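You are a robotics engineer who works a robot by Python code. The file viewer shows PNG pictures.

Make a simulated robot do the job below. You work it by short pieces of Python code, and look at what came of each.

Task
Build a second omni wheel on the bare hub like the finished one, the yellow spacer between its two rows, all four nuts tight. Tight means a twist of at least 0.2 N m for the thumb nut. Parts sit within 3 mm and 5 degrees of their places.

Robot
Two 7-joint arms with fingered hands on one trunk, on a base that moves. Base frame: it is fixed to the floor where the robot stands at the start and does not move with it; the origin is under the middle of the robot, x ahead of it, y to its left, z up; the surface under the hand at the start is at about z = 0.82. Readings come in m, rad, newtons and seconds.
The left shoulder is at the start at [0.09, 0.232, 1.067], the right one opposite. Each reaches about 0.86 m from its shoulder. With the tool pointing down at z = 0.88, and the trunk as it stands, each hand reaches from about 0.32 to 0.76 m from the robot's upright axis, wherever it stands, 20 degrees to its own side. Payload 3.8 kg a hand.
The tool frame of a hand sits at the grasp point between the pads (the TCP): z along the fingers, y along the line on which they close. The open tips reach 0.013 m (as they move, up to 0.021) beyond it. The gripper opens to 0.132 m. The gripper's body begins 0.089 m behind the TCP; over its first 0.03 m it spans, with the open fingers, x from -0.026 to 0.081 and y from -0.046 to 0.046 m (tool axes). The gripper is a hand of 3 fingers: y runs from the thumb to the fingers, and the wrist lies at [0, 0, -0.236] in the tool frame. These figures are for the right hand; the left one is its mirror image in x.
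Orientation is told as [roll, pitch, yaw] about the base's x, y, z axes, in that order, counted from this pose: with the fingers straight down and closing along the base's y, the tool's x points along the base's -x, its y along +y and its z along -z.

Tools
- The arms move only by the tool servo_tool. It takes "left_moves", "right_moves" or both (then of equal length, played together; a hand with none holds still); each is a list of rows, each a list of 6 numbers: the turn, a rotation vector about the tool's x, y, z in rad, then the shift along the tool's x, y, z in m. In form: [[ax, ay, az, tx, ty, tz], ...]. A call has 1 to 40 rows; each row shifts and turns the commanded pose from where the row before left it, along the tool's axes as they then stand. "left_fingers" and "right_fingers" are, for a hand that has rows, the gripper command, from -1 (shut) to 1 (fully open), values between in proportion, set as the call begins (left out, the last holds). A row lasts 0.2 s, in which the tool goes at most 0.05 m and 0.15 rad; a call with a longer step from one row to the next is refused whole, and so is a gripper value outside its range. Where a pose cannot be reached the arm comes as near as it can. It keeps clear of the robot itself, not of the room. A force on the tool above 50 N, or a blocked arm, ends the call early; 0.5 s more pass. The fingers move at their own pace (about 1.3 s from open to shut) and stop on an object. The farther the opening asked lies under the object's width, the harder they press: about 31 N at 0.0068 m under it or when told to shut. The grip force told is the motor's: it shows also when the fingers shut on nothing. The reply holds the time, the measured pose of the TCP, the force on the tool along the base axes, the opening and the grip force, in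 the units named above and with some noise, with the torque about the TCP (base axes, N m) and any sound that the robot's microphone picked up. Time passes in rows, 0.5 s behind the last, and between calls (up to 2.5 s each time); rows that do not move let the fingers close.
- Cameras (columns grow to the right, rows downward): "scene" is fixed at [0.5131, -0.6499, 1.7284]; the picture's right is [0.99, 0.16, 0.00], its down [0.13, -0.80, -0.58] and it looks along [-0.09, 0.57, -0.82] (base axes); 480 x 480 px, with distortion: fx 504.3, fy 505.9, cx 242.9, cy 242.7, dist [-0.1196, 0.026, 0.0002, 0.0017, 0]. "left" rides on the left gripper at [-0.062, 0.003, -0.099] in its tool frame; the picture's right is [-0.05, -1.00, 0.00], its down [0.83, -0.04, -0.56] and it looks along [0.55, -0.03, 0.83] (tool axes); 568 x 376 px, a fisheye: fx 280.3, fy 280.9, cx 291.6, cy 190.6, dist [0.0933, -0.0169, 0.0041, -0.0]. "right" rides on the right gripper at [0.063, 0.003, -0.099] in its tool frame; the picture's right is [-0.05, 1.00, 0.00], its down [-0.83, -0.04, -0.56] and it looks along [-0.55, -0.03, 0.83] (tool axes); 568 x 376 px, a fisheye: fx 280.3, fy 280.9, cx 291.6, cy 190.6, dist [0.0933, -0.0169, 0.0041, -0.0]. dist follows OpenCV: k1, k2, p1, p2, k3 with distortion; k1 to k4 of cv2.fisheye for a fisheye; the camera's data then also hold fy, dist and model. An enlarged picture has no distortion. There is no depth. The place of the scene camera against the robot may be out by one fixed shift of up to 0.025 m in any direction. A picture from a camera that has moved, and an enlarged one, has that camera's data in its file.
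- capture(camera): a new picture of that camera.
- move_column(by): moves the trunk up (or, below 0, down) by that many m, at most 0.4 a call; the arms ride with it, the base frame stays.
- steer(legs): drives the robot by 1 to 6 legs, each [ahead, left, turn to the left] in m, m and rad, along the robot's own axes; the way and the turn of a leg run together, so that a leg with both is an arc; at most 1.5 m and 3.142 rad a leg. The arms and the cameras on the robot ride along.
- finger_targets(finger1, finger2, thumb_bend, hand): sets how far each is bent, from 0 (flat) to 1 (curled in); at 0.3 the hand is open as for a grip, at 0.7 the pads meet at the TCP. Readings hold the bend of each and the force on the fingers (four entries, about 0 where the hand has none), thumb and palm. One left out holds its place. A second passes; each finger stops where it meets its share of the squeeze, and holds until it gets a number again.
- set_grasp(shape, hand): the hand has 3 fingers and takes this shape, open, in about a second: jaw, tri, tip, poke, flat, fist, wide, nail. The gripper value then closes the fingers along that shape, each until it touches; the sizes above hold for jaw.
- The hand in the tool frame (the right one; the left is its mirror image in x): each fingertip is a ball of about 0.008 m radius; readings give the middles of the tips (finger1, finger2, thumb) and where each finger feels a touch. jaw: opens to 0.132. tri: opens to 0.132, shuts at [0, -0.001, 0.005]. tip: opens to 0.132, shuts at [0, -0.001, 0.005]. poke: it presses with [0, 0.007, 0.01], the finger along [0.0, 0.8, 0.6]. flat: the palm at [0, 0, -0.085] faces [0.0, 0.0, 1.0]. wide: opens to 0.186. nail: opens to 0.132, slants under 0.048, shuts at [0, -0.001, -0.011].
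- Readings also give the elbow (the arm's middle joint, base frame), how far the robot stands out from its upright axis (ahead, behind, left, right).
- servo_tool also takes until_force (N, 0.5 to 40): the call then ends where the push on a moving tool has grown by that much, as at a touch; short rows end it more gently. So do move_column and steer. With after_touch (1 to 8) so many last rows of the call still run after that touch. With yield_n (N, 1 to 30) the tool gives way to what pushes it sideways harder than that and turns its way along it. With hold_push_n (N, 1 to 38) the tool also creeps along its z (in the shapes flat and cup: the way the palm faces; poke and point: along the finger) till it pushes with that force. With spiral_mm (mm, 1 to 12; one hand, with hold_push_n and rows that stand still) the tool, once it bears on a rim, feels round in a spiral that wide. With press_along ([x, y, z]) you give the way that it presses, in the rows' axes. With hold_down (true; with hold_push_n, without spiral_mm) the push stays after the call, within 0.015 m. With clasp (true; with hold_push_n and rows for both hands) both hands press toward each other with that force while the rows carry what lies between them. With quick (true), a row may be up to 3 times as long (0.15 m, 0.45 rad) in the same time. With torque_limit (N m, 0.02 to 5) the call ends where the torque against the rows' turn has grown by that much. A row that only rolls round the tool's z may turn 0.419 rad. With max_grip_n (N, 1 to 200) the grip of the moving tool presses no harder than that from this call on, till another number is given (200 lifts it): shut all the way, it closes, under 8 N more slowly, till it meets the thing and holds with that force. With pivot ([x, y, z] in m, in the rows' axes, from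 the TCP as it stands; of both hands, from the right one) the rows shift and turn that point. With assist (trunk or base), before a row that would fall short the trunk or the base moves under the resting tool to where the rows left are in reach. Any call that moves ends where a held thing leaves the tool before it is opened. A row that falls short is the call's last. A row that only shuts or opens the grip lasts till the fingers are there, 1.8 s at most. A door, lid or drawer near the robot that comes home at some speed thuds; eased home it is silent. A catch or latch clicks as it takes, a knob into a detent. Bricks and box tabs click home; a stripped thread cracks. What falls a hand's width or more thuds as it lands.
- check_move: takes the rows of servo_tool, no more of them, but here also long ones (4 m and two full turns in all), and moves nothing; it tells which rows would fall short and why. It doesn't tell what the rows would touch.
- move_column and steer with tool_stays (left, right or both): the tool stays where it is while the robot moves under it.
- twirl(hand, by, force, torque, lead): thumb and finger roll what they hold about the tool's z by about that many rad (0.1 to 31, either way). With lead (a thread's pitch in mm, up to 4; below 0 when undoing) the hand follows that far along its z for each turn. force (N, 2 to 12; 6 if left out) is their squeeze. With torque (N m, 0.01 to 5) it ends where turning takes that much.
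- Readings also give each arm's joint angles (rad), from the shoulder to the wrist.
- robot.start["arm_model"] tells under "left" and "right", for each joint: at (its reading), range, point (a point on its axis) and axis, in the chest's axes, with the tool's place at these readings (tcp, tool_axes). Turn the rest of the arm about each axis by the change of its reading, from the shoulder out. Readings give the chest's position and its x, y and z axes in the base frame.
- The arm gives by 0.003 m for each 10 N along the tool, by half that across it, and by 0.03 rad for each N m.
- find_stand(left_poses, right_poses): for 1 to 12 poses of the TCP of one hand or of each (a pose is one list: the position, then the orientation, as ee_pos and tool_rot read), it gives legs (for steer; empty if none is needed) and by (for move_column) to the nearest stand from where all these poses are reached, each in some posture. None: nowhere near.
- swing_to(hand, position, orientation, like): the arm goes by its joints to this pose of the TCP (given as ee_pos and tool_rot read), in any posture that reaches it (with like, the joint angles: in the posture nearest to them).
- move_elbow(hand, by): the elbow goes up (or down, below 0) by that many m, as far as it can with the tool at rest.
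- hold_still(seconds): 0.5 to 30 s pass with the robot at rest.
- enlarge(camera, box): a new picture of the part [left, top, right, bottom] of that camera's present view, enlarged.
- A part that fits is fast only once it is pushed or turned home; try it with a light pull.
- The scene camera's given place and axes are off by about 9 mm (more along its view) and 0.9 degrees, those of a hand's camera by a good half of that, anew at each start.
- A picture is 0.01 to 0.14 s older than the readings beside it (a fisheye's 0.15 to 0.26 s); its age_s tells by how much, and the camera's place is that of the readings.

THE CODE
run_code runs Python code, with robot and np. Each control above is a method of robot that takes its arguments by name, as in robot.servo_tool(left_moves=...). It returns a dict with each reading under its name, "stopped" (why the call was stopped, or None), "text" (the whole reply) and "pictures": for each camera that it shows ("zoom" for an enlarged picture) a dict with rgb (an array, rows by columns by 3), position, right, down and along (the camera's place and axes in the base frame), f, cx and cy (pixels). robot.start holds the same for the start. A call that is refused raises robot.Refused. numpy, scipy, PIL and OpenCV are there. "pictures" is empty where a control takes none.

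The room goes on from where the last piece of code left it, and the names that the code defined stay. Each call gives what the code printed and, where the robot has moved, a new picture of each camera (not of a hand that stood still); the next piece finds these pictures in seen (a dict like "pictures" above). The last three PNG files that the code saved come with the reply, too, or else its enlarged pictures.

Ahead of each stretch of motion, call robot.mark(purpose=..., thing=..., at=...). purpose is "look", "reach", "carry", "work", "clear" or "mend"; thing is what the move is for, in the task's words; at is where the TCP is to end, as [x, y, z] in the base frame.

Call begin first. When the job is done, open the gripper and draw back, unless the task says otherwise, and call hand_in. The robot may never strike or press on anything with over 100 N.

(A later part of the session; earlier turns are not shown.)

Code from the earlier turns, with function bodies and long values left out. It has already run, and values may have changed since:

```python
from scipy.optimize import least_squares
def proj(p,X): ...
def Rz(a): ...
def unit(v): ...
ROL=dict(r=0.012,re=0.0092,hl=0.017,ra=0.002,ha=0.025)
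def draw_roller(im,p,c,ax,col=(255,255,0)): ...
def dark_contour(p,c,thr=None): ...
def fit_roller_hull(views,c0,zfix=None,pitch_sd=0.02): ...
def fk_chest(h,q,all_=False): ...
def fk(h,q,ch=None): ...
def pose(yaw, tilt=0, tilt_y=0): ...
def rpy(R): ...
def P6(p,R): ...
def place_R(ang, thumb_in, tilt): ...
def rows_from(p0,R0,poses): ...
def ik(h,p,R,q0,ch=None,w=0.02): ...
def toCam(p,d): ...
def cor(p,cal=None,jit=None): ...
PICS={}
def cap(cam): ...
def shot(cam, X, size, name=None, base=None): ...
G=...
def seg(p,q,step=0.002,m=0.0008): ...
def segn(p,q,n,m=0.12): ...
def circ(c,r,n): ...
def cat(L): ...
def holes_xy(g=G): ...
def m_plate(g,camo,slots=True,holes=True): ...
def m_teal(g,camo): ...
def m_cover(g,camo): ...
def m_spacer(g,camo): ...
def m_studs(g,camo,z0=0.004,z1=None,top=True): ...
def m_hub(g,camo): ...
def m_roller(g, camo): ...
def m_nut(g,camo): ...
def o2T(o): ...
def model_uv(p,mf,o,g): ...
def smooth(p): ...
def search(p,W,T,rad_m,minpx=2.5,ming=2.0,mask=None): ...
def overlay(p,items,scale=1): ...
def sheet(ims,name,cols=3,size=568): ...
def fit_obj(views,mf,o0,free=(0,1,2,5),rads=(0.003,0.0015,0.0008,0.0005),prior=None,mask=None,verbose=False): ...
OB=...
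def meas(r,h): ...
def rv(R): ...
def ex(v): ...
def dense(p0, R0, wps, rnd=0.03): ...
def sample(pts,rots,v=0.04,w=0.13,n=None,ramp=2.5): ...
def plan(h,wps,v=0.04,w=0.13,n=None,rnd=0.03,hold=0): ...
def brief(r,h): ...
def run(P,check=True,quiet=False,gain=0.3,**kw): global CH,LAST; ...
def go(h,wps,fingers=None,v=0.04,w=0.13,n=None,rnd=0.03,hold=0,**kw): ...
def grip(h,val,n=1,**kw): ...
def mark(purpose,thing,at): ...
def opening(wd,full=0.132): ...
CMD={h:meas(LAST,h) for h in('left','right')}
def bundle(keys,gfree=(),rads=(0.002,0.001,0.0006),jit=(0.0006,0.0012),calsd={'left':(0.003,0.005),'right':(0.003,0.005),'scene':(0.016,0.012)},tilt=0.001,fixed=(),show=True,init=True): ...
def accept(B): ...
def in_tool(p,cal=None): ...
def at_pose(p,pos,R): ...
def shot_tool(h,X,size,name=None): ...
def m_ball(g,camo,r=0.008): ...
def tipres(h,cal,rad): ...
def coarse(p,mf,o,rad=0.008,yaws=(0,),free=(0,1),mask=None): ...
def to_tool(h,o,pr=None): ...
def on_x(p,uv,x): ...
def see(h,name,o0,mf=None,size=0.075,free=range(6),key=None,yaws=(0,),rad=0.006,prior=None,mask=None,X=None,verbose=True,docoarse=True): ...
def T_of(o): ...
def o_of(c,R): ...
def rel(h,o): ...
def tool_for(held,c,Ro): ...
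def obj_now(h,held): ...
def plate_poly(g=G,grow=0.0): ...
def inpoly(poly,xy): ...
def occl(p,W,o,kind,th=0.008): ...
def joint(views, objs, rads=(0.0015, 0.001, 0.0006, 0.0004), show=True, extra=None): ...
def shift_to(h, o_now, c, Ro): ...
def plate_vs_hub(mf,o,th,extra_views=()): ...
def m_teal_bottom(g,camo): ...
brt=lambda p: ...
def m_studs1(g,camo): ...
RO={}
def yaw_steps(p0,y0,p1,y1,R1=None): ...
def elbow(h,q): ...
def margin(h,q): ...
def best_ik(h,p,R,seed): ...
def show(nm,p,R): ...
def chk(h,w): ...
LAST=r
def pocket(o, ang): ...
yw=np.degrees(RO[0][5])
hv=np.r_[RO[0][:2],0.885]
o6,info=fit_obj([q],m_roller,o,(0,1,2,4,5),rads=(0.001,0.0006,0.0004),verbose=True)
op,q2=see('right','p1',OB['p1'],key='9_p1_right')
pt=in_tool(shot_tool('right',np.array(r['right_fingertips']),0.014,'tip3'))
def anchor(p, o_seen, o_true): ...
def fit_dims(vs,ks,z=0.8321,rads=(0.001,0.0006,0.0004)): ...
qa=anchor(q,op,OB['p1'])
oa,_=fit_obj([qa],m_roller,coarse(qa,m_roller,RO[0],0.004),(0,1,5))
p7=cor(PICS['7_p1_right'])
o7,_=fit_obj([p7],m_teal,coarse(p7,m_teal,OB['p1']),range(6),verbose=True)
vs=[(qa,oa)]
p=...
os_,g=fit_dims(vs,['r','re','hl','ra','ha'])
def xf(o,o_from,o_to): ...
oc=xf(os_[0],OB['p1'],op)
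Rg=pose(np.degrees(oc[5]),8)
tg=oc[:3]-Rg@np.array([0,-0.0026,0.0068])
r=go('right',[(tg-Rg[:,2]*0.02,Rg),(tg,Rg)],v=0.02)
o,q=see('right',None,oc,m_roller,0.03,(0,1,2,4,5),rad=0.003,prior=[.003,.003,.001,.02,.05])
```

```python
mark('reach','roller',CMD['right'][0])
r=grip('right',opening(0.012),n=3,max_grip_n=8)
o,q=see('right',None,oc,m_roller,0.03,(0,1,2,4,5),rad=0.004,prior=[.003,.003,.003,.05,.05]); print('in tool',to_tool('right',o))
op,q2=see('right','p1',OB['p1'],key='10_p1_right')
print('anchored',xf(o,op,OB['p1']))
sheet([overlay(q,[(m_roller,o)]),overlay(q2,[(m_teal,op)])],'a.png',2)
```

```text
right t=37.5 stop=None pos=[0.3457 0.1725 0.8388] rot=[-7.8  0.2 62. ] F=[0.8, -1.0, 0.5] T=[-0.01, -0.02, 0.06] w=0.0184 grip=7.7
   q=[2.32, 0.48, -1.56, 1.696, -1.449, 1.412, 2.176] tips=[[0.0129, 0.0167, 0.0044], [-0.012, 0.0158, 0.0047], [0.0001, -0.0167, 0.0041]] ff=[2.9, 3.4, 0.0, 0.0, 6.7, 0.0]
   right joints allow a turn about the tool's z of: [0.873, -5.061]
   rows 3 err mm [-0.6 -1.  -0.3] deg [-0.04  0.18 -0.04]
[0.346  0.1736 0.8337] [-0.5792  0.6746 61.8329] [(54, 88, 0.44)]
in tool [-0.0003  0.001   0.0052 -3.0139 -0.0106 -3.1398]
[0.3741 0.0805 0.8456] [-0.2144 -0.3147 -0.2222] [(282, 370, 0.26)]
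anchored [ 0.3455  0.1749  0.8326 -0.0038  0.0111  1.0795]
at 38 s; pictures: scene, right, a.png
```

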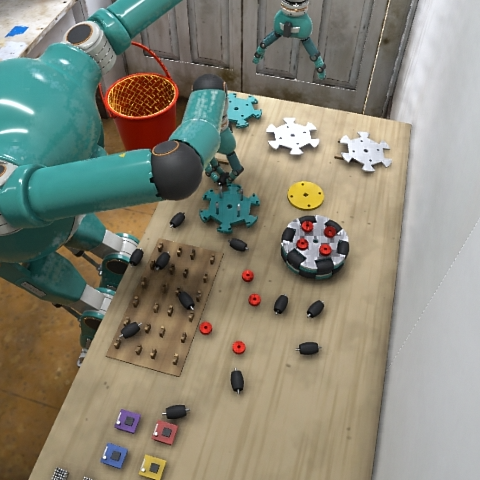

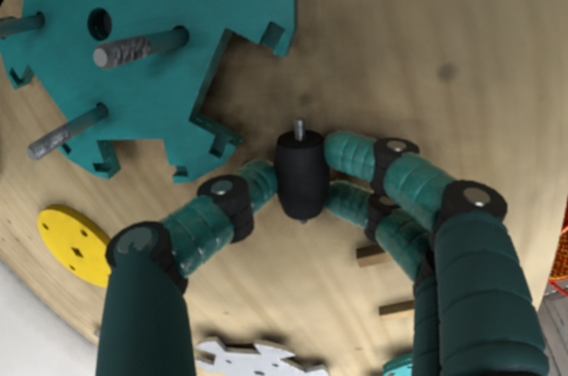

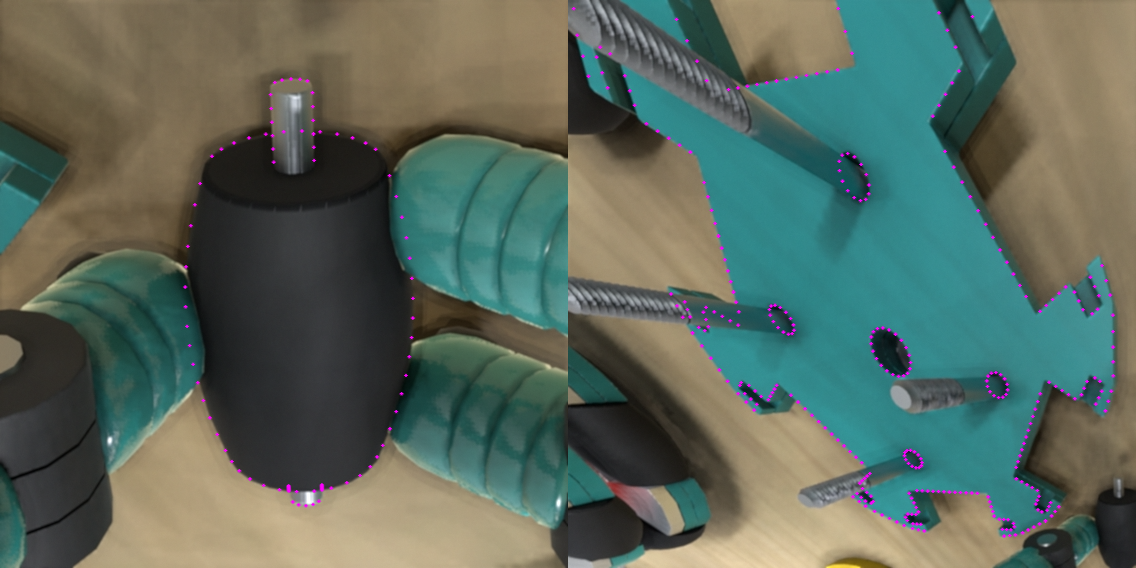

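```python
pr=in_tool(cap('right'))
for nm,uv,x in[('thumb dip',(222,187),0),('thumb pip',(128,243),0),('finger dip',(397,146),0.012),('finger pip',(476,196),0.012)]: print(nm,on_x(pr,uv,x+0.0092))
lib6=r'''
def finger_caps(h):
    t=np.array(LAST[h+'_fingertips']); caps=[]
    for i,x in enumerate(t):
        y=abs(x[1]); s=np.sign(x[1])
        if i==2: dip=[np.interp(y,[.0167,.0314,.075],[.0272,.0385,.071]),np.interp(y,[.0167,.0314,.075],[-.016,-.018,-.017])]; pip=[np.interp(y,[.0167,.0314,.075],[.049,.056,.062]),-.044]
        else: dip=[np.interp(y,[.0167,.0305,.075],[.034,.044,.068]),np.interp(y,[.0167,.0305,.075],[-.011,-.015,-.02])]; pip=[np.interp(y,[.0167,.0305,.075],[.046,.052,.06]),-.044]
        xx=0.012*np.round(x[0]/0.012)
        a=np.array([xx,x[1],x[2]]); b=np.array([xx,s*dip[0],dip[1]]); c=np.array([xx,s*pip[0],pip[1]]); d=np.array([xx,s*0.03,-0.095])
        caps+=[(a,b,0.0084),(b,b,0.0125),(b,c,0.0095),(c,c,0.014),(c,d,0.0115)]
    return caps
def finger_mask(h,frame=None):
    pos,R=frame or CMD[h]; B=[];rr=[]
    for a,b,r in finger_caps(h):
        for s in np.linspace(0,1,max(1,int(np.linalg.norm(b-a)/0.003))): B.append(pos+R@(a+(b-a)*s)); rr.append(r)
    B=np.array(B); rr=np.array(rr)
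    def m(p,W,uv):
        d=W-p['position']; L=np.linalg.norm(d,axis=1); d=d/L[:,None]; v=B-p['position']; t=np.clip(d@v.T,0,L[:,None]+0.002)
        dist=np.sqrt(np.maximum((v**2).sum(1)[None]-2*t*(d@v.T)+t*t,0))
        return (dist<rr).any(1)
    return m
def align(a,b):
    a=unit(a); b=unit(b)
    if a@b<0: b=-b
    c=np.cross(a,b); return ex(c/max(np.linalg.norm(c),1e-12)*np.arcsin(np.linalg.norm(c)))
def seat_pose(h,held,plate,ang,tilt,up=0.0,thumb_in=True,R0=None):
    c,d,n=pocket(plate,ang); R=place_R(np.degrees(np.arctan2(d[1],d[0])),thumb_in,tilt) if R0 is None else R0
    R=align(R@held[1][:,0],np.cross(n,d))@R
    return c+n*up-R@held[0],R
def seat_err(o,plate,ang):
    c,d,n=pocket(plate,ang); t=np.cross(n,d); e=o[:3]-c; ax=o2T(o)[1][:,0]; ax=ax*np.sign(ax@t)
    return np.array([e@d*1000,e@t*1000,e@n*1000,np.degrees(np.arcsin(ax@d)),np.degrees(np.arcsin(ax@n))])
'''
exec(lib6); open('lib6.py','w').write(lib6)
o,info=fit_obj([q],m_roller,o,(0,1,2,4,5),rads=(0.001,0.0006,0.0004),mask=finger_mask('right'),verbose=True); print(to_tool('right',o)[:3],xf(o,op,OB['p1'])[:3])
HR=rel('right',o); PL=op.copy(); PL[3:5]=0; ANG_=120
tp,tR=seat_pose('right',HR,PL,ANG_,35,0.014); print(tp,np.degrees(rpy(tR)))
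p,R=CMD['right']
mark('carry','roller',tp)
r=go('right',[(p+[0,0,0.035],R),(tp+[0,0,0.012],tR),(tp,tR)],v=0.02,w=0.12,rnd=0.012,hold=2)
def look_seat(h,held,PL,ang,others=(),near=True):
    o0=obj_now(h,held); fm=finger_mask(h)
    qr=at_pose(shot(h,o0[:3],0.03),*CMD[h]); qp=at_pose(shot(h,PL[:3],0.075),*CMD[h]); qs=at_pose(shot(h,pocket(PL,ang)[0],0.04),*CMD[h])
    o,i1=fit_obj([qr],m_roller,coarse(qr,m_roller,o0,0.003,free=None,mask=fm),(0,1,2,4,5),rads=(0.0015,0.001,0.0006,0.0004),mask=fm,prior=[.003,.003,.003,.05,.05])
    def pm(p,W,uv):
        m=fm(p,W,uv)|occl(p,W,o,'roller')
        for oo in others: m|=occl(p,W,xf(oo,OB[CURP],PL),'roller')
        return m
    pl,i2=fit_obj([qp,qs],m_teal,coarse(qp,m_teal,PL,0.005,mask=pm),range(6),rads=(0.002,0.001,0.0006,0.0004),mask=pm,prior=[.004,.004,.004,.015,.015,.02])
    print('roller',i1,'in tool',np.round(to_tool(h,o)[:3]*1000,2),'plate',pl[:3],np.round(np.degrees(pl[3:]),2),i2)
    print('radial, axial, up mm; yaw, pitch deg:',np.round(seat_err(o,pl,ang),2))
    return o,pl,[overlay(qr,[(m_roller,o),(m_teal,pl,(255,255,0))]),overlay(qp,[(m_teal,pl,(255,255,0))]),overlay(qs,[(m_roller,o),(m_teal,pl,(255,255,0))])]
CURP='p1'
o,pl,ims=look_seat('right',HR,PL,ANG_)
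ow=xf(o,pl,OB['p1'])
ps=cor(shot('scene',ow[:3],0.03)); pL=cor(shot('left',ow[:3],0.06)); oL,_=fit_obj([pL],m_teal,coarse(pL,m_teal,OB['p1']),range(6),prior=[.003]*3+[.01]*3,verbose=True); pL=anchor(pL,oL,OB['p1'])
sheet(ims+[overlay(ps,[(m_roller,ow)]),overlay(pL,[(m_roller,ow),(m_teal,OB['p1'],(255,255,0))])],'a.png')
```

```text
thumb dip [ 0.0092 -0.0267 -0.0158]
thumb pip [ 0.0092 -0.0498 -0.0433]
finger dip [ 0.0212  0.0326 -0.0141]
finger pip [ 0.0212  0.0448 -0.0437]
[0.3459 0.1735 0.8339] [-0.5792  1.182  61.8301] [(52, 88, 0.38)]
[-0.0002  0.001   0.005 ] [0.3453 0.1748 0.8329]
[0.343  0.1342 0.8617] [-35.0052  -0.8883  30.4442]
right t=40.2 stop=None pos=[0.3429 0.1347 0.8621] rot=[-35.   -0.7  30.5] F=[-0.7, 0.0, 0.2] T=[-0.01, 0.02, 0.02] w=0.0184 grip=8.3
   q=[2.489, 0.255, -1.735, 1.602, -1.401, 1.698, 2.805] tips=[[0.0129, 0.0167, 0.0044], [-0.012, 0.0158, 0.0047], [0.0001, -0.0167, 0.0041]] ff=[3.0, 3.5, 0.1, 0.1, 6.4, 0.1]
   right joints allow a turn about the tool's z of: [0.175, -5.76]
   rows 13 err mm [-0.1  0.5  0.4] deg [-0.07  0.12  0.04]
roller [(60, 88, 0.41)] in tool [-0.43  1.08  5.51] plate [0.3742 0.0802 0.8443] [-0.19 -0.08 -0.22] [(236, 370, 0.35), (55, 370, 0.3)]
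radial, axial, up mm; yaw, pitch deg: [ 0.07 -0.36 15.22 -0.6  -0.95]
[0.3727 0.0817 0.8439] [ 0.0791  0.028  -0.4505] [(193, 370, 0.28)]
at 40 s; pictures: scene, right, a.png
```

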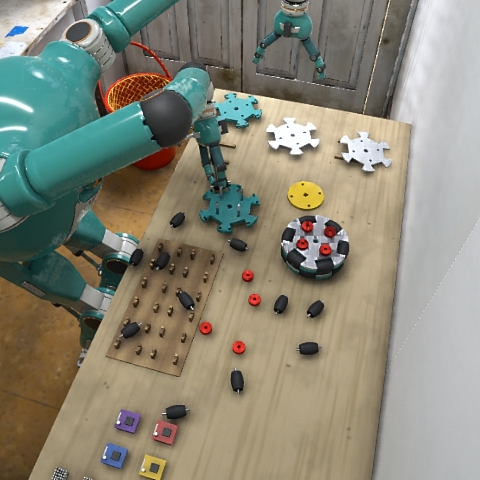

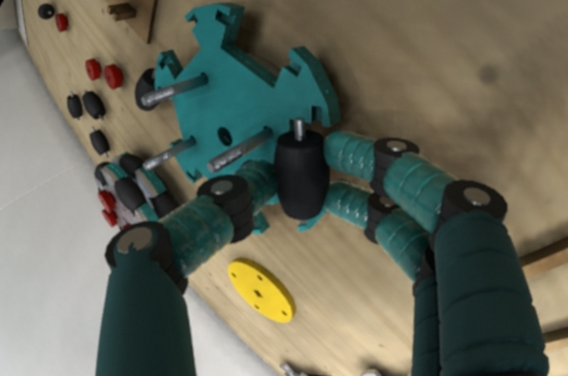

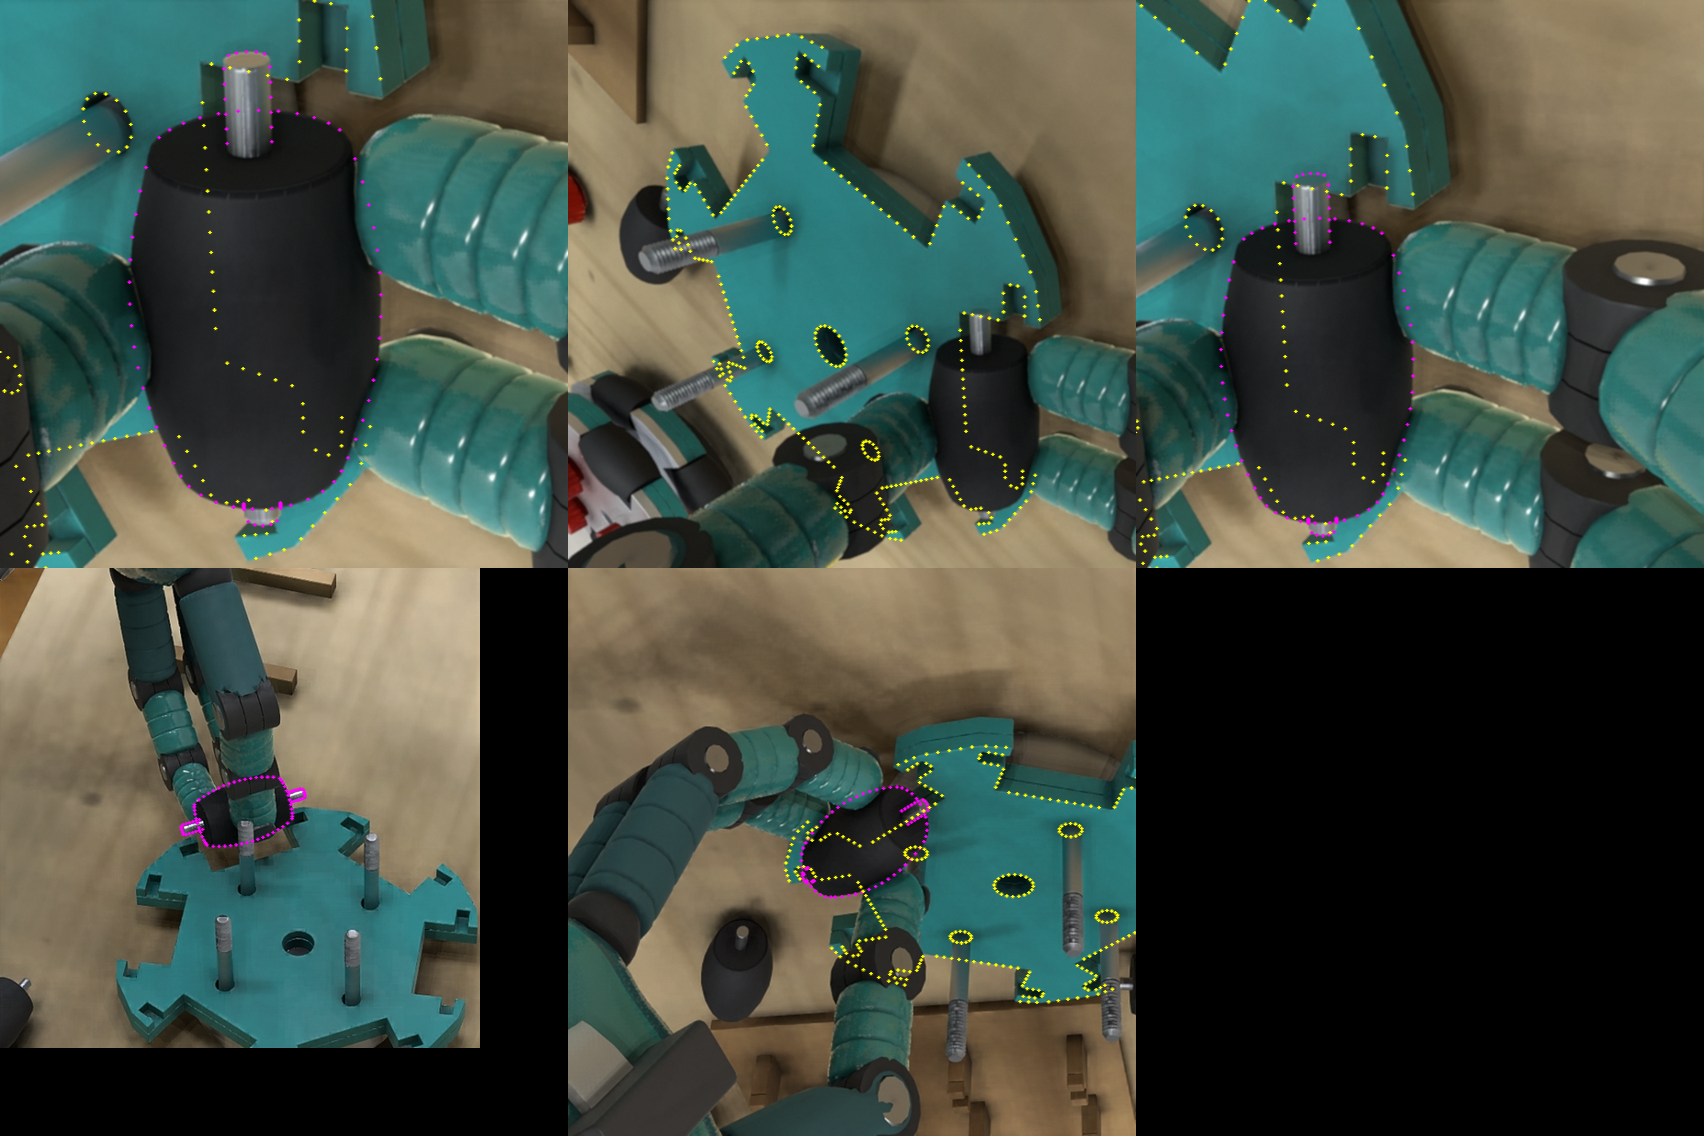

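```python
def cross_check(h,o,pl,ang,others=(),useL=True):
    W0=OB[CURP]; ow=xf(o,pl,W0); tw=o2T(xf(o_of(*CMD[h]),pl,W0)); fm=finger_mask(h,tw)
    qr=anchor(at_pose(shot(h,o[:3],0.03),*CMD[h]),pl,W0); vs=[qr]
    def pm(p,W,uv):
        m=fm(p,W,uv)|occl(p,W,ow,'roller')
        for oo in others: m|=occl(p,W,oo,'roller')
        return m
    def rm(p,W,uv): return fm(p,W,uv)|occl(p,W,W0,'plate',0.010)
    ims=[]
    for cam in(('scene','left') if useL else ('scene',)):
        p=cor(shot(cam,[ow[:3],W0[:3]],0.05))
        if cam=='left':
            oL,i=fit_obj([p],m_teal,coarse(p,m_teal,W0,mask=pm),range(6),prior=[.003]*3+[.01]*3,mask=pm); p=anchor(p,oL,W0)
        else: oL,i=fit_obj([p],m_teal,W0,(0,1,5),rads=(0.001,0.0006),mask=pm); print('  scene plate shift',np.round((oL-W0)[:2]*1000,2),np.round(np.degrees(oL[5]-W0[5]),2),i); p=anchor(p,oL,W0) if i[0][0]>60 else p
        o2,i2=fit_obj([qr,p],m_roller,ow,(0,1,2,4,5),rads=(0.001,0.0006,0.0004),mask=rm,prior=[.002]*3+[.05]*2)
        print('  with',cam,np.round(seat_err(o2,W0,ang),2),i2,i)
        if i[0][0]>60 and i2[1][0]>15: vs.append(p)
        ims.append(overlay(p,[(m_roller,o2),(m_teal,W0,(255,255,0))]))
    o2,i2=fit_obj(vs,m_roller,ow,(0,1,2,4,5),rads=(0.001,0.0006,0.0004),mask=rm,prior=[.002]*3+[.05]*2); o3=xf(o2,W0,pl)
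    print('  all',np.round(seat_err(o2,W0,ang),2),i2,'in tool',np.round(to_tool(h,o3)[:3]*1000,2))
    return o3,ims
o3,ims2=cross_check('right',o,pl,ANG_)
sheet(ims2,'a.png',2)
```

```text
scene plate shift [ 0.1 -0.1] -0.01 [(353, 370, 0.16)]
  with scene [-0.07 -0.51 15.02 -0.72 -1.1 ] [(59, 88, 0.48), (55, 88, 0.47)] [(353, 370, 0.16)]
  with left [-0.11 -0.53 14.98 -0.73 -1.19] [(59, 88, 0.49), (53, 88, 0.39)] [(240, 370, 0.22)]
  all [-0.09 -0.55 14.99 -0.64 -1.05] [(57, 88, 0.57), (52, 88, 0.45), (53, 88, 0.37)] in tool [-0.61  1.07  5.79]
at 40 s; pictures: a.png
```

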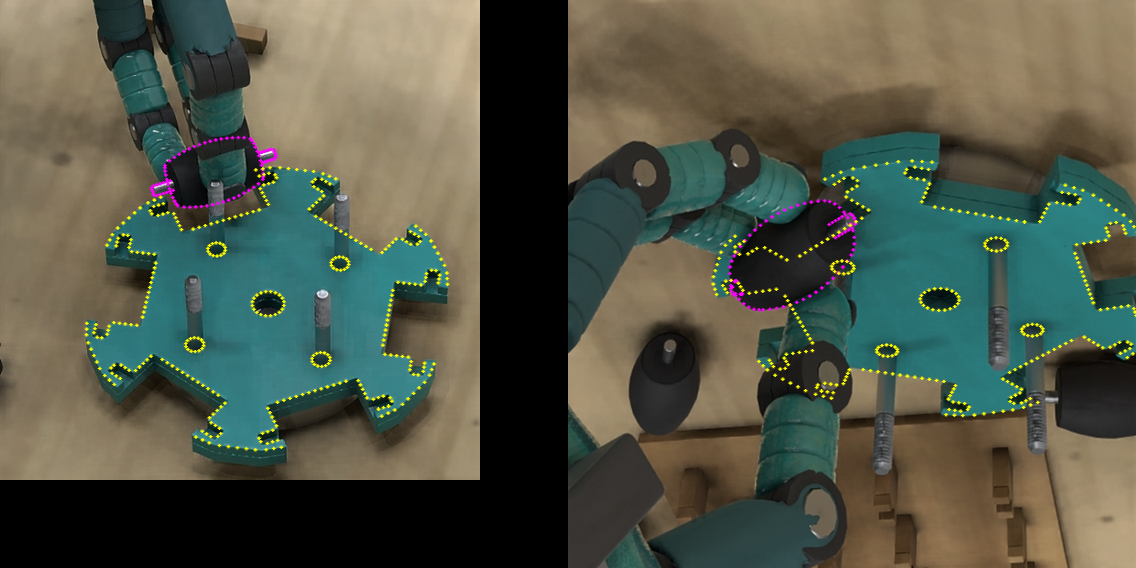

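```python
def lower(h,o,pl,ang,up=0.8,force=4,**kw):
    held=rel(h,o); e=seat_err(o,pl,ang)
    b=seat_pose(h,held,pl,ang,0,up/1000,R0=CMD[h][1]); n=pocket(pl,ang)[2]; d=(e[2]-up)/1000
    mark('carry','roller',b[0])
    ps=[(b[0]+n*d*s,b[1]) for s in((0.8,0.5,0.25,0.08,0) if d>0.006 else (0.5,0))]
    r=run({h:ps+[b]*2},until_force=force,gain=0,**kw)
    return held,r
HR,r=lower('right',o3,pl,ANG_)
o,pl,ims=look_seat('right',HR,pl,ANG_)
sheet(ims,'a.png')
```

```text
right t=41.8 stop=None pos=[0.3416 0.1345 0.847 ] rot=[-35.    0.3  30.1] F=[0.4, -0.9, 0.3] T=[0.02, 0.0, 0.05] w=0.0184 grip=8.1
   q=[2.463, 0.234, -1.751, 1.578, -1.405, 1.691, 2.801] tips=[[0.0129, 0.0167, 0.0044], [-0.012, 0.0158, 0.0047], [0.0001, -0.0167, 0.0041]] ff=[3.1, 3.5, 0.1, 0.0, 6.6, 0.1]
   right joints allow a turn about the tool's z of: [0.175, -5.76]
   rows 7 err mm [-1.   0.3 -0.6] deg [-0.05  0.07  0.27]
roller [(28, 88, 0.82)] in tool [ 0.43 -0.1   3.  ] plate [0.3737 0.0802 0.8448] [-0.16 -0.12 -0.38] [(241, 370, 0.33), (60, 370, 0.23)]
radial, axial, up mm; yaw, pitch deg: [0.47 0.8  3.22 1.91 2.39]
at 42 s; pictures: scene, right, a.png
```

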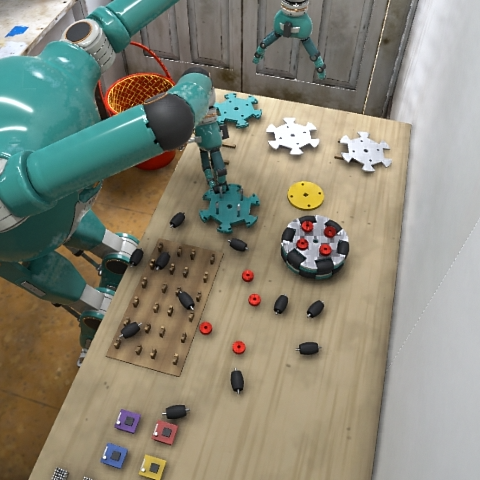

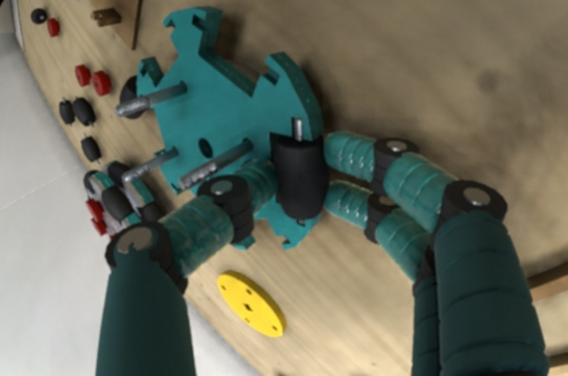

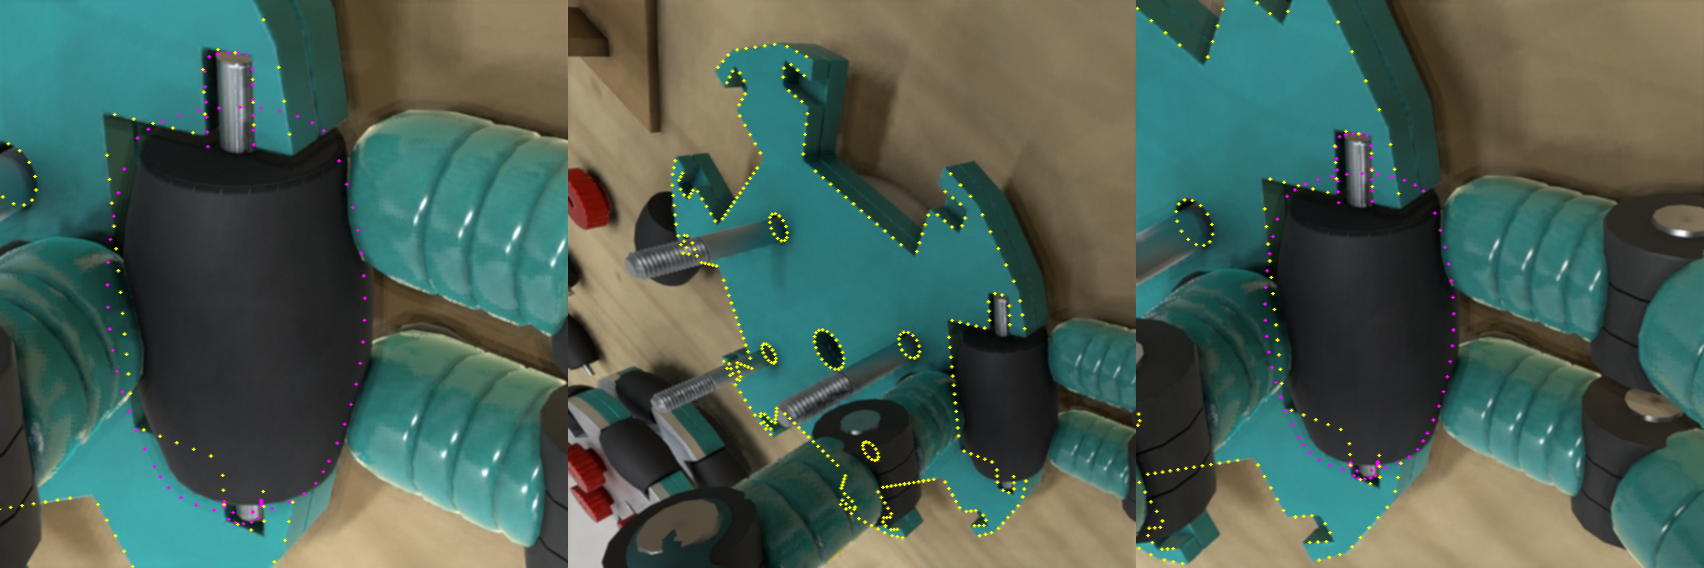

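```python
def check_seat(h,held,PL,ang,others=()):
    o0=obj_now(h,held); fm=finger_mask(h)
    qr=at_pose(shot(h,o0[:3],0.03),*CMD[h]); qp=at_pose(shot(h,PL[:3],0.075),*CMD[h]); qs=at_pose(shot(h,pocket(PL,ang)[0],0.04),*CMD[h])
    def pm(p,W,uv):
        m=fm(p,W,uv)|occl(p,W,o0,'roller')
        for oo in others: m|=occl(p,W,xf(oo,OB[CURP],PL),'roller')
        return m
    pl,i2=fit_obj([qp,qs],m_teal,coarse(qp,m_teal,PL,0.003,mask=pm),range(6),rads=(0.0015,0.001,0.0006,0.0004),mask=pm,prior=[.003,.003,.003,.01,.01,.02])
    def rm(p,W,uv): return fm(p,W,uv)|occl(p,W,pl,'plate',0.010)
    o,i1=fit_obj([qr],m_roller,o0,(0,1,2,4,5),rads=(0.0006,0.0004),mask=rm,prior=[.0005,.0005,.0005,.02,.02])
    e0=seat_err(o0,pl,ang); e=seat_err(o,pl,ang)
    print('seat if unshifted',np.round(e0,2),'fitted',np.round(e,2),i1,i2)
    return o,pl,e,[overlay(qr,[(m_roller,o)]),overlay(qp,[(m_teal,pl,(255,255,0))])]
o,pl,e,ims=check_seat('right',HR,pl,ANG_)
sheet(ims,'a.png',2)
```

```text
seat if unshifted [-0.15 -0.18  0.29 -0.2   0.03] fitted [-0.14 -0.18  0.43 -0.37 -0.11] [(24, 88, 0.4)] [(264, 370, 0.32), (82, 370, 0.29)]
at 42 s; pictures: a.png
```

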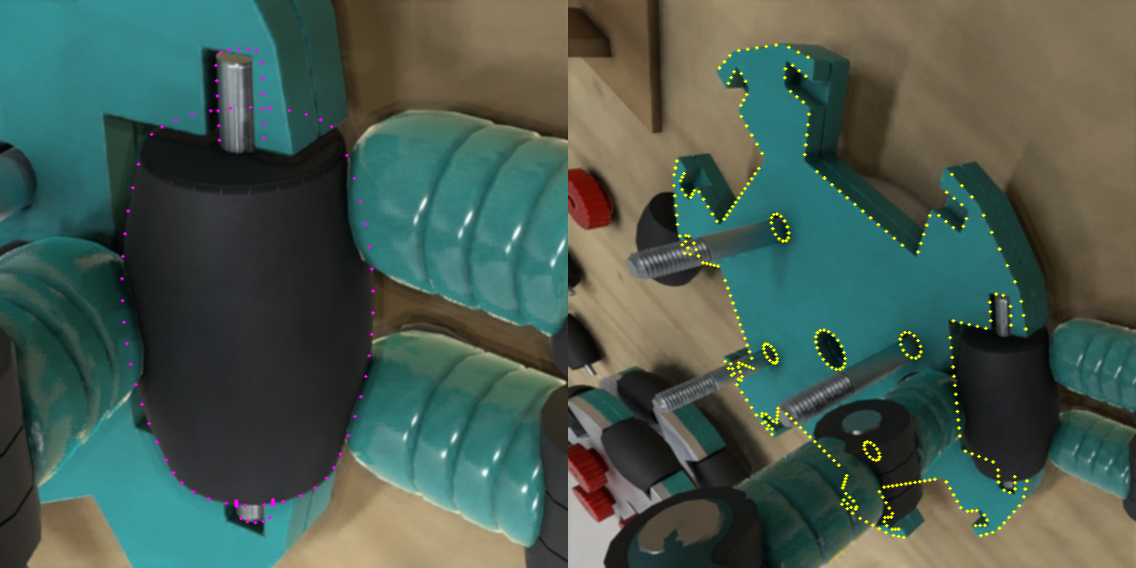

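```python
SEATED=[]
def seated_o(ang):
    c,d,n=pocket(OB[CURP],ang); return np.r_[c,0,0,np.arctan2(d[1],d[0])+np.pi/2]
def release(h,ang,wd=0.027,back=0.03):
    p,R=CMD[h]; out=p-R[:,2]*back+[0,0,0.004]
    mark('clear','roller',out)
    ps=[(p,R)]+plan(h,[(out,R)],v=0.015)
    r=run({h:ps},**{h+'_fingers':opening(wd)},quiet=True); print('released',r['stopped'],r[h+'_width'],r[h+'_contact_force'])
    SEATED.append(seated_o(ang))
def verify(ang,cams=('scene','left')):
    W0=OB[CURP]; o0=seated_o(ang); ims=[]; fm=finger_mask('right')
    for cam in cams:
        p=cor(shot(cam,[o0[:3],W0[:3]],0.05))
        def pm(p,W,uv):
            m=fm(p,W,uv)
            for oo in SEATED: m|=occl(p,W,oo,'roller')
            return m
        oL,i=fit_obj([p],m_teal,coarse(p,m_teal,W0,0.005,mask=pm),range(6) if cam!='scene' else (0,1,5),prior=[.003]*3+[.01]*3 if cam!='scene' else None,mask=pm)
        if i[0][0]>60: p=anchor(p,oL,W0)
        ims.append(overlay(p,[(m_roller,s) for s in SEATED]))
        if cam=='scene': print('plate by scene',oL[:3],np.degrees(oL[5]),i)
    return ims
def hover_roller(h,i,yaw,via=(),z=0.885,wd=0.040,tilt=0,zfix=None):
    hv=np.r_[RO[i][:2],z]; R=pose(yaw,tilt)
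    mark('reach','roller',hv)
    r=go(h,list(via)+[(hv,R)],fingers=opening(wd),w=0.15,hold=2)
    fm=finger_mask(h); q=at_pose(shot(h,RO[i][:3],0.035),*CMD[h])
    o,info=fit_obj([q],m_roller,coarse(q,m_roller,RO[i],0.006,(-3,0,3),mask=fm),(0,1,2,4,5),rads=(0.002,0.001,0.0006,0.0004),prior=[.005,.005,.0015,.03,.1],mask=fm,verbose=True)
    return o,info,overlay(q,[(m_roller,o)])
release('right',120)
p=CMD['right'][0]
oc,info,im=hover_roller('right',1,64.2,via=[([0.285,0.095,0.905],None)])
sheet([im]+verify(120),'a.png')
```

```text
released None 0.0268 [-0.1, -0.6, 0.5]
right t=46.3 stop=None pos=[0.2606 0.0337 0.885 ] rot=[ 0.  -0.1 64.1] F=[-0.1, 0.3, 0.2] T=[-0.01, 0.04, 0.03] w=0.0406 grip=0.0
   q=[2.267, 0.981, -1.429, 2.267, -1.316, 1.41, 2.21] tips=[[0.0121, 0.0281, 0.0052], [-0.0115, 0.0281, 0.0051], [0.0003, -0.0293, 0.0039]] ff=[0.0, 0.0, 0.0, 0.0, 0.0, 0.0]
   right joints allow a turn about the tool's z of: [0.873, -5.236]
   rows 10 err mm [-1.2 -1.4  0. ] deg [ 0.1  -0.05 -0.14]
[0.2615 0.0343 0.8325] [ 0.     -0.0897 64.5205] [(70, 88, 0.41)]
plate by scene [0.3737 0.0817 0.8441] -0.20906592891562087 [(350, 370, 0.11)]
at 46 s; pictures: scene, right, a.png
```

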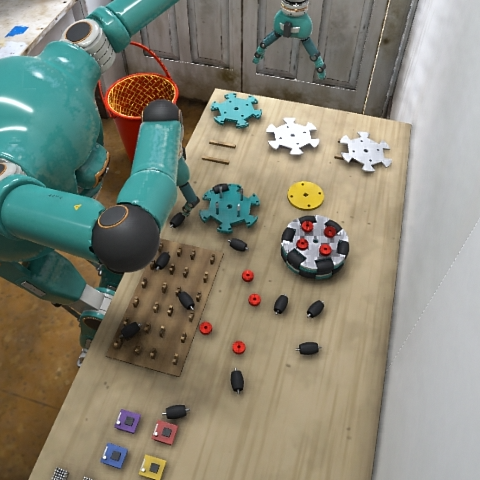

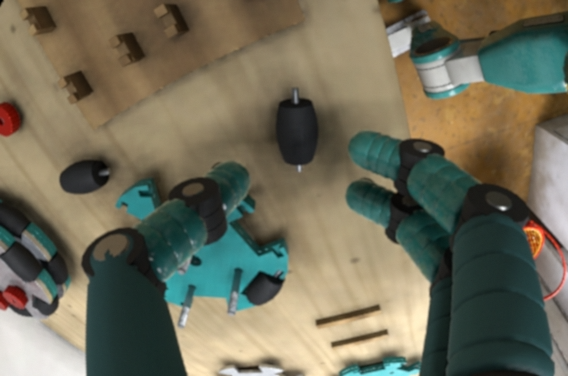

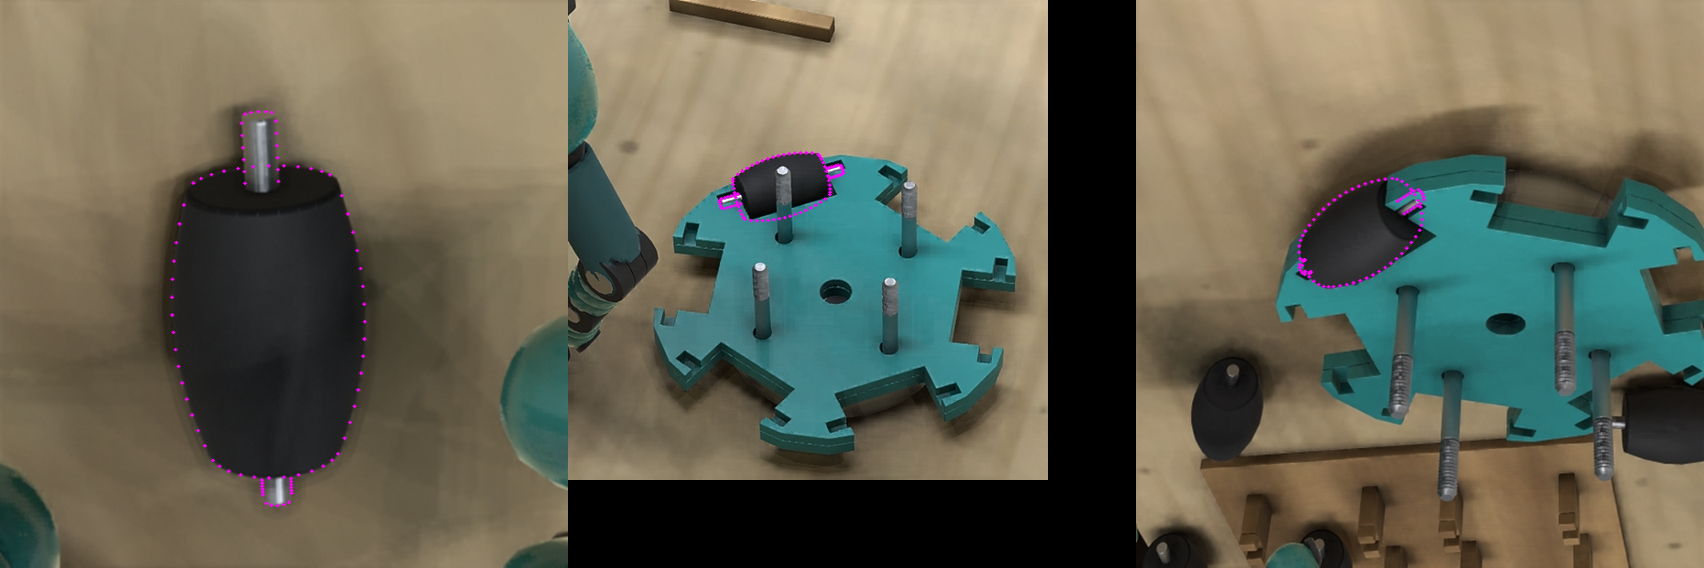

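```python
def pick(h,oc,tilt=0,yoff=0.0,depth=0.0062,xoff=0.0,R=None):
    yw0=np.degrees(rpy(CMD[h][1])[2]); yw=np.degrees(oc[5]); yw+=180*np.round((yw0-yw)/180)
    Rg=pose(yw,tilt) if R is None else R; tg=oc[:3]-Rg@np.array([xoff,yoff,depth])
    mark('reach','roller',tg)
    r=go(h,[(tg+[0,0,0.02],Rg),(tg,Rg)],v=0.02,quiet=True)
    if r['stopped'] or np.linalg.norm(r[h+'_contact_force'])>3: brief(r,h); raise RuntimeError('contact on the way down')
    r=grip(h,opening(0.012),n=3,max_grip_n=8,quiet=True); print('width',r[h+'_width'],r[h+'_finger forces'],r[h+'_contact_force'],r[h+'_fingertips'])
    fm=finger_mask(h); q=at_pose(shot(h,oc[:3],0.03),*CMD[h]); o0=oc.copy(); o0[:3]=CMD[h][0]+CMD[h][1]@[xoff,0.0008,depth]
    o,info=fit_obj([q],m_roller,coarse(q,m_roller,o0,0.003,free=None,mask=fm),(0,1,2,4,5),rads=(0.0015,0.001,0.0006,0.0004),prior=[.003,.003,.002,.05,.05],mask=fm)
    held=rel(h,o); print('held',np.round(held[0]*1000,2),np.round(np.degrees(np.arcsin(held[1][1:,0])),2),info)
    if not(0.015<r[h+'_width']<0.023) or info[0][0]<35: sheet([overlay(q,[(m_roller,o)])],'a.png',1); raise RuntimeError('grip doubtful')
    return held,overlay(q,[(m_roller,o)])
def carry(h,held,ang,tilt,via=(),lift=0.04,thumb_in=True,v=0.035,up=0.014,approach=0.02,R0=None):
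    PL=OB[CURP].copy(); tp,tR=seat_pose(h,held,PL,ang,tilt,up,thumb_in,R0); p,R=CMD[h]
    mark('carry','roller',tp)
    r=go(h,[(p+[0,0,lift],R)]+list(via)+[(tp+[0,0,approach],tR),(tp,tR)],v=v,w=0.14,rnd=0.02,hold=2)
    o,pl,ims=look_seat(h,held,PL,ang,SEATED)
    return o,pl,ims
HR,im=pick('right',oc); ANG_=180
o,pl,ims=carry('right',HR,ANG_,28,lift=0.035,approach=0.012,v=0.025)
o3,ims2=cross_check('right',o,pl,ANG_,SEATED)
sheet([im]+ims+ims2,'a.png')
```

```text
width 0.0194 [3.3, 3.3, 0.0, 0.0, 6.5, 0.0] [0.2, 0.1, 0.0] [[0.013, 0.0169, 0.0046], [-0.0124, 0.0175, 0.0058], [0.0003, -0.0175, 0.0038]]
held [0.68 0.31 4.68] [ 0.06 -0.04] [(47, 88, 0.47)]
right t=51.2 stop=None pos=[0.3136 0.0848 0.8594] rot=[-27.9   0.   89.8] F=[0.5, -0.2, 0.3] T=[-0.01, -0.02, 0.01] w=0.0194 grip=8.4
   q=[2.349, 0.721, -1.597, 2.332, -1.861, 1.475, 2.162] tips=[[0.013, 0.0169, 0.0046], [-0.0124, 0.0175, 0.0058], [0.0003, -0.0175, 0.0038]] ff=[3.4, 3.3, 0.0, 0.0, 6.5, 0.0]
   right joints allow a turn about the tool's z of: [0.873, -5.236]
   rows 11 err mm [ 2.   2.2 -0.3] deg [0.02 0.1  0.12]
roller [(61, 88, 0.34)] in tool [0.68 0.19 4.78] plate [0.3732 0.0799 0.8454] [ 0.01 -0.27 -0.23] [(235, 370, 0.34), (44, 370, 0.45)]
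radial, axial, up mm; yaw, pitch deg: [-1.23 -2.42 12.78 -0.14 -0.22]
  scene plate shift [ 0.22 -0.24] -0.0 [(300, 370, 0.14)]
  with scene [-1.09 -2.28 13.02  0.01  0.15] [(59, 88, 0.35), (41, 88, 0.22)] [(300, 370, 0.14)]
  with left [-1.29 -2.48 12.67 -0.12 -0.16] [(61, 88, 0.42), (50, 88, 0.32)] [(278, 370, 0.22)]
  all [-1.23 -2.47 12.76  0.03  0.13] [(55, 88, 0.46), (36, 88, 0.63), (50, 88, 0.35)] in tool [0.63 0.2  4.8 ]
at 51 s; pictures: scene, right, a.png
```

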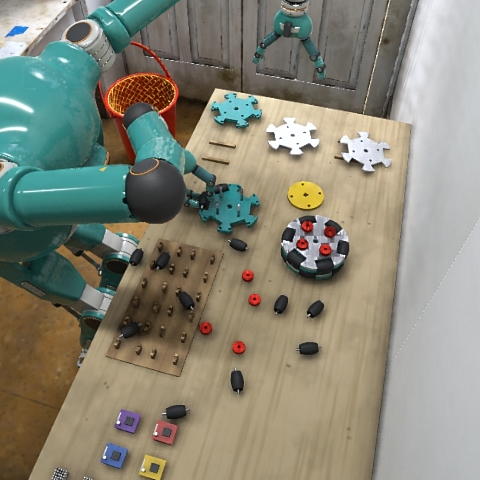

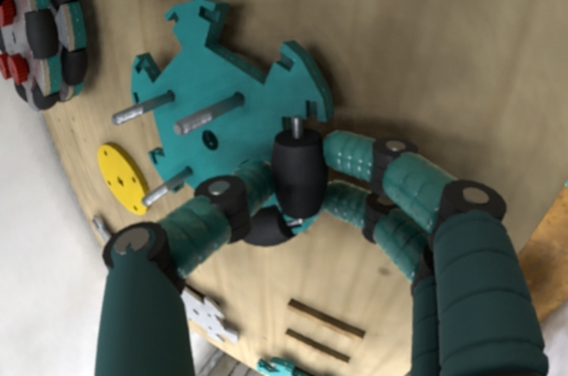

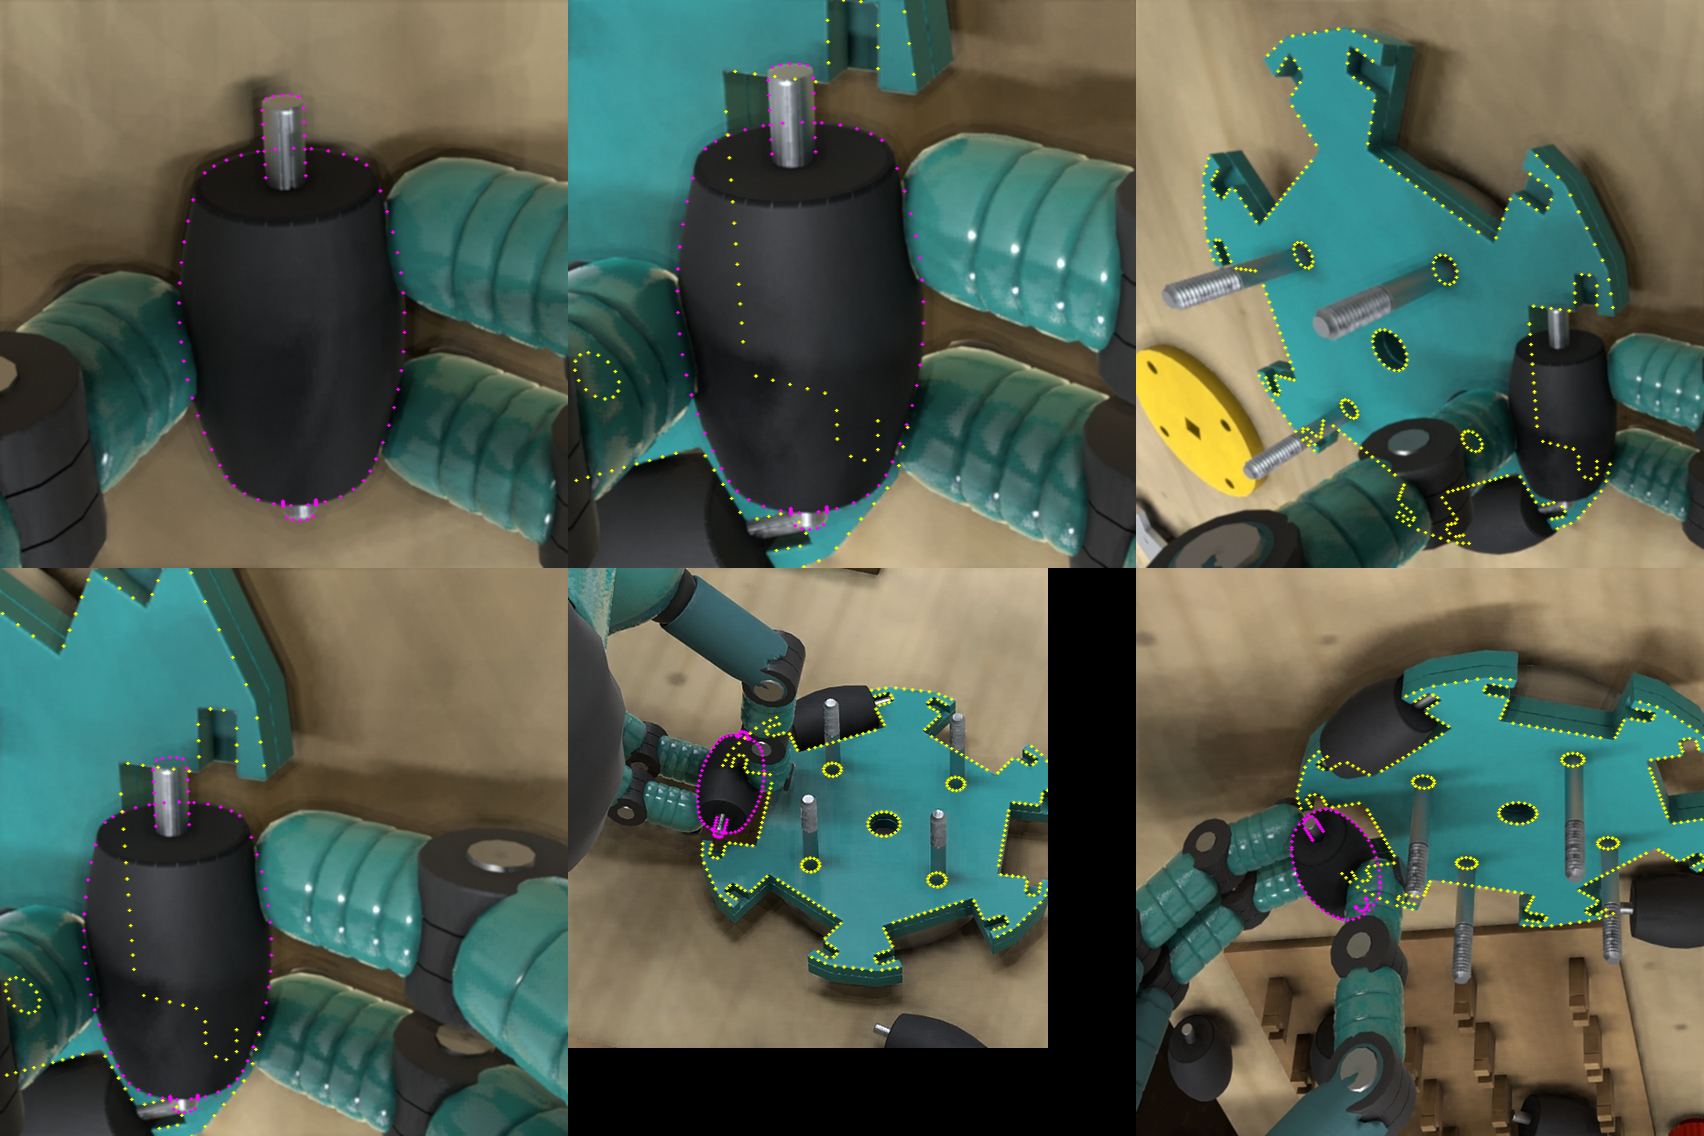

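```python
def lower(h,o,pl,ang,up=None,force=4,**kw):
    held=rel(h,o); e=seat_err(o,pl,ang); c,dr,n=pocket(pl,ang)
    b0=seat_pose(h,held,pl,ang,0,0,R0=CMD[h][1])
    if up is None:
        # keep the inner fingertips just off the plate
        tips=b0[0]+np.array(LAST[h+'_fingertips'])@b0[1].T; inner=[t for t in tips if (t-c)@dr<0]
        up=max(0.6,max(7.9-((t-pl[:3])@n)*1000 for t in inner))
    b=(b0[0]+n*up/1000,b0[1]); d=(e[2]-up)/1000; print('stop above seat mm',round(up,2))
    mark('carry','roller',b[0])
    ss=(0.97,0.8,0.5,0.25,0.08,0) if np.hypot(e[0],e[1])>0.7 else (0.8,0.5,0.25,0.08,0)
    ps=[(b[0]+n*d*s,b[1]) for s in(ss if d>0.006 else (0.5,0))]
    r=run({h:ps+[b]*2},until_force=force,gain=0,quiet=True,**kw); print('lowered',r['stopped'],r[h+'_contact_force'],r[h+'_finger forces'])
    return held,r
HR,r=lower('right',o3,pl,ANG_)
o,pl,e,ims=check_seat('right',HR,pl,ANG_,SEATED)
sheet(ims,'a.png',2)
```

```text
stop above seat mm 1.39
lowered None [0.1, 0.4, 0.1] [3.3, 3.3, 0.0, 0.0, 6.9, 0.1]
seat if unshifted [0.62 0.8  2.19 0.03 0.02] fitted [ 0.59  0.82  2.34 -0.02  0.08] [(38, 88, 0.22)] [(243, 370, 0.35), (43, 370, 0.38)]
at 53 s; pictures: scene, right, a.png
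```

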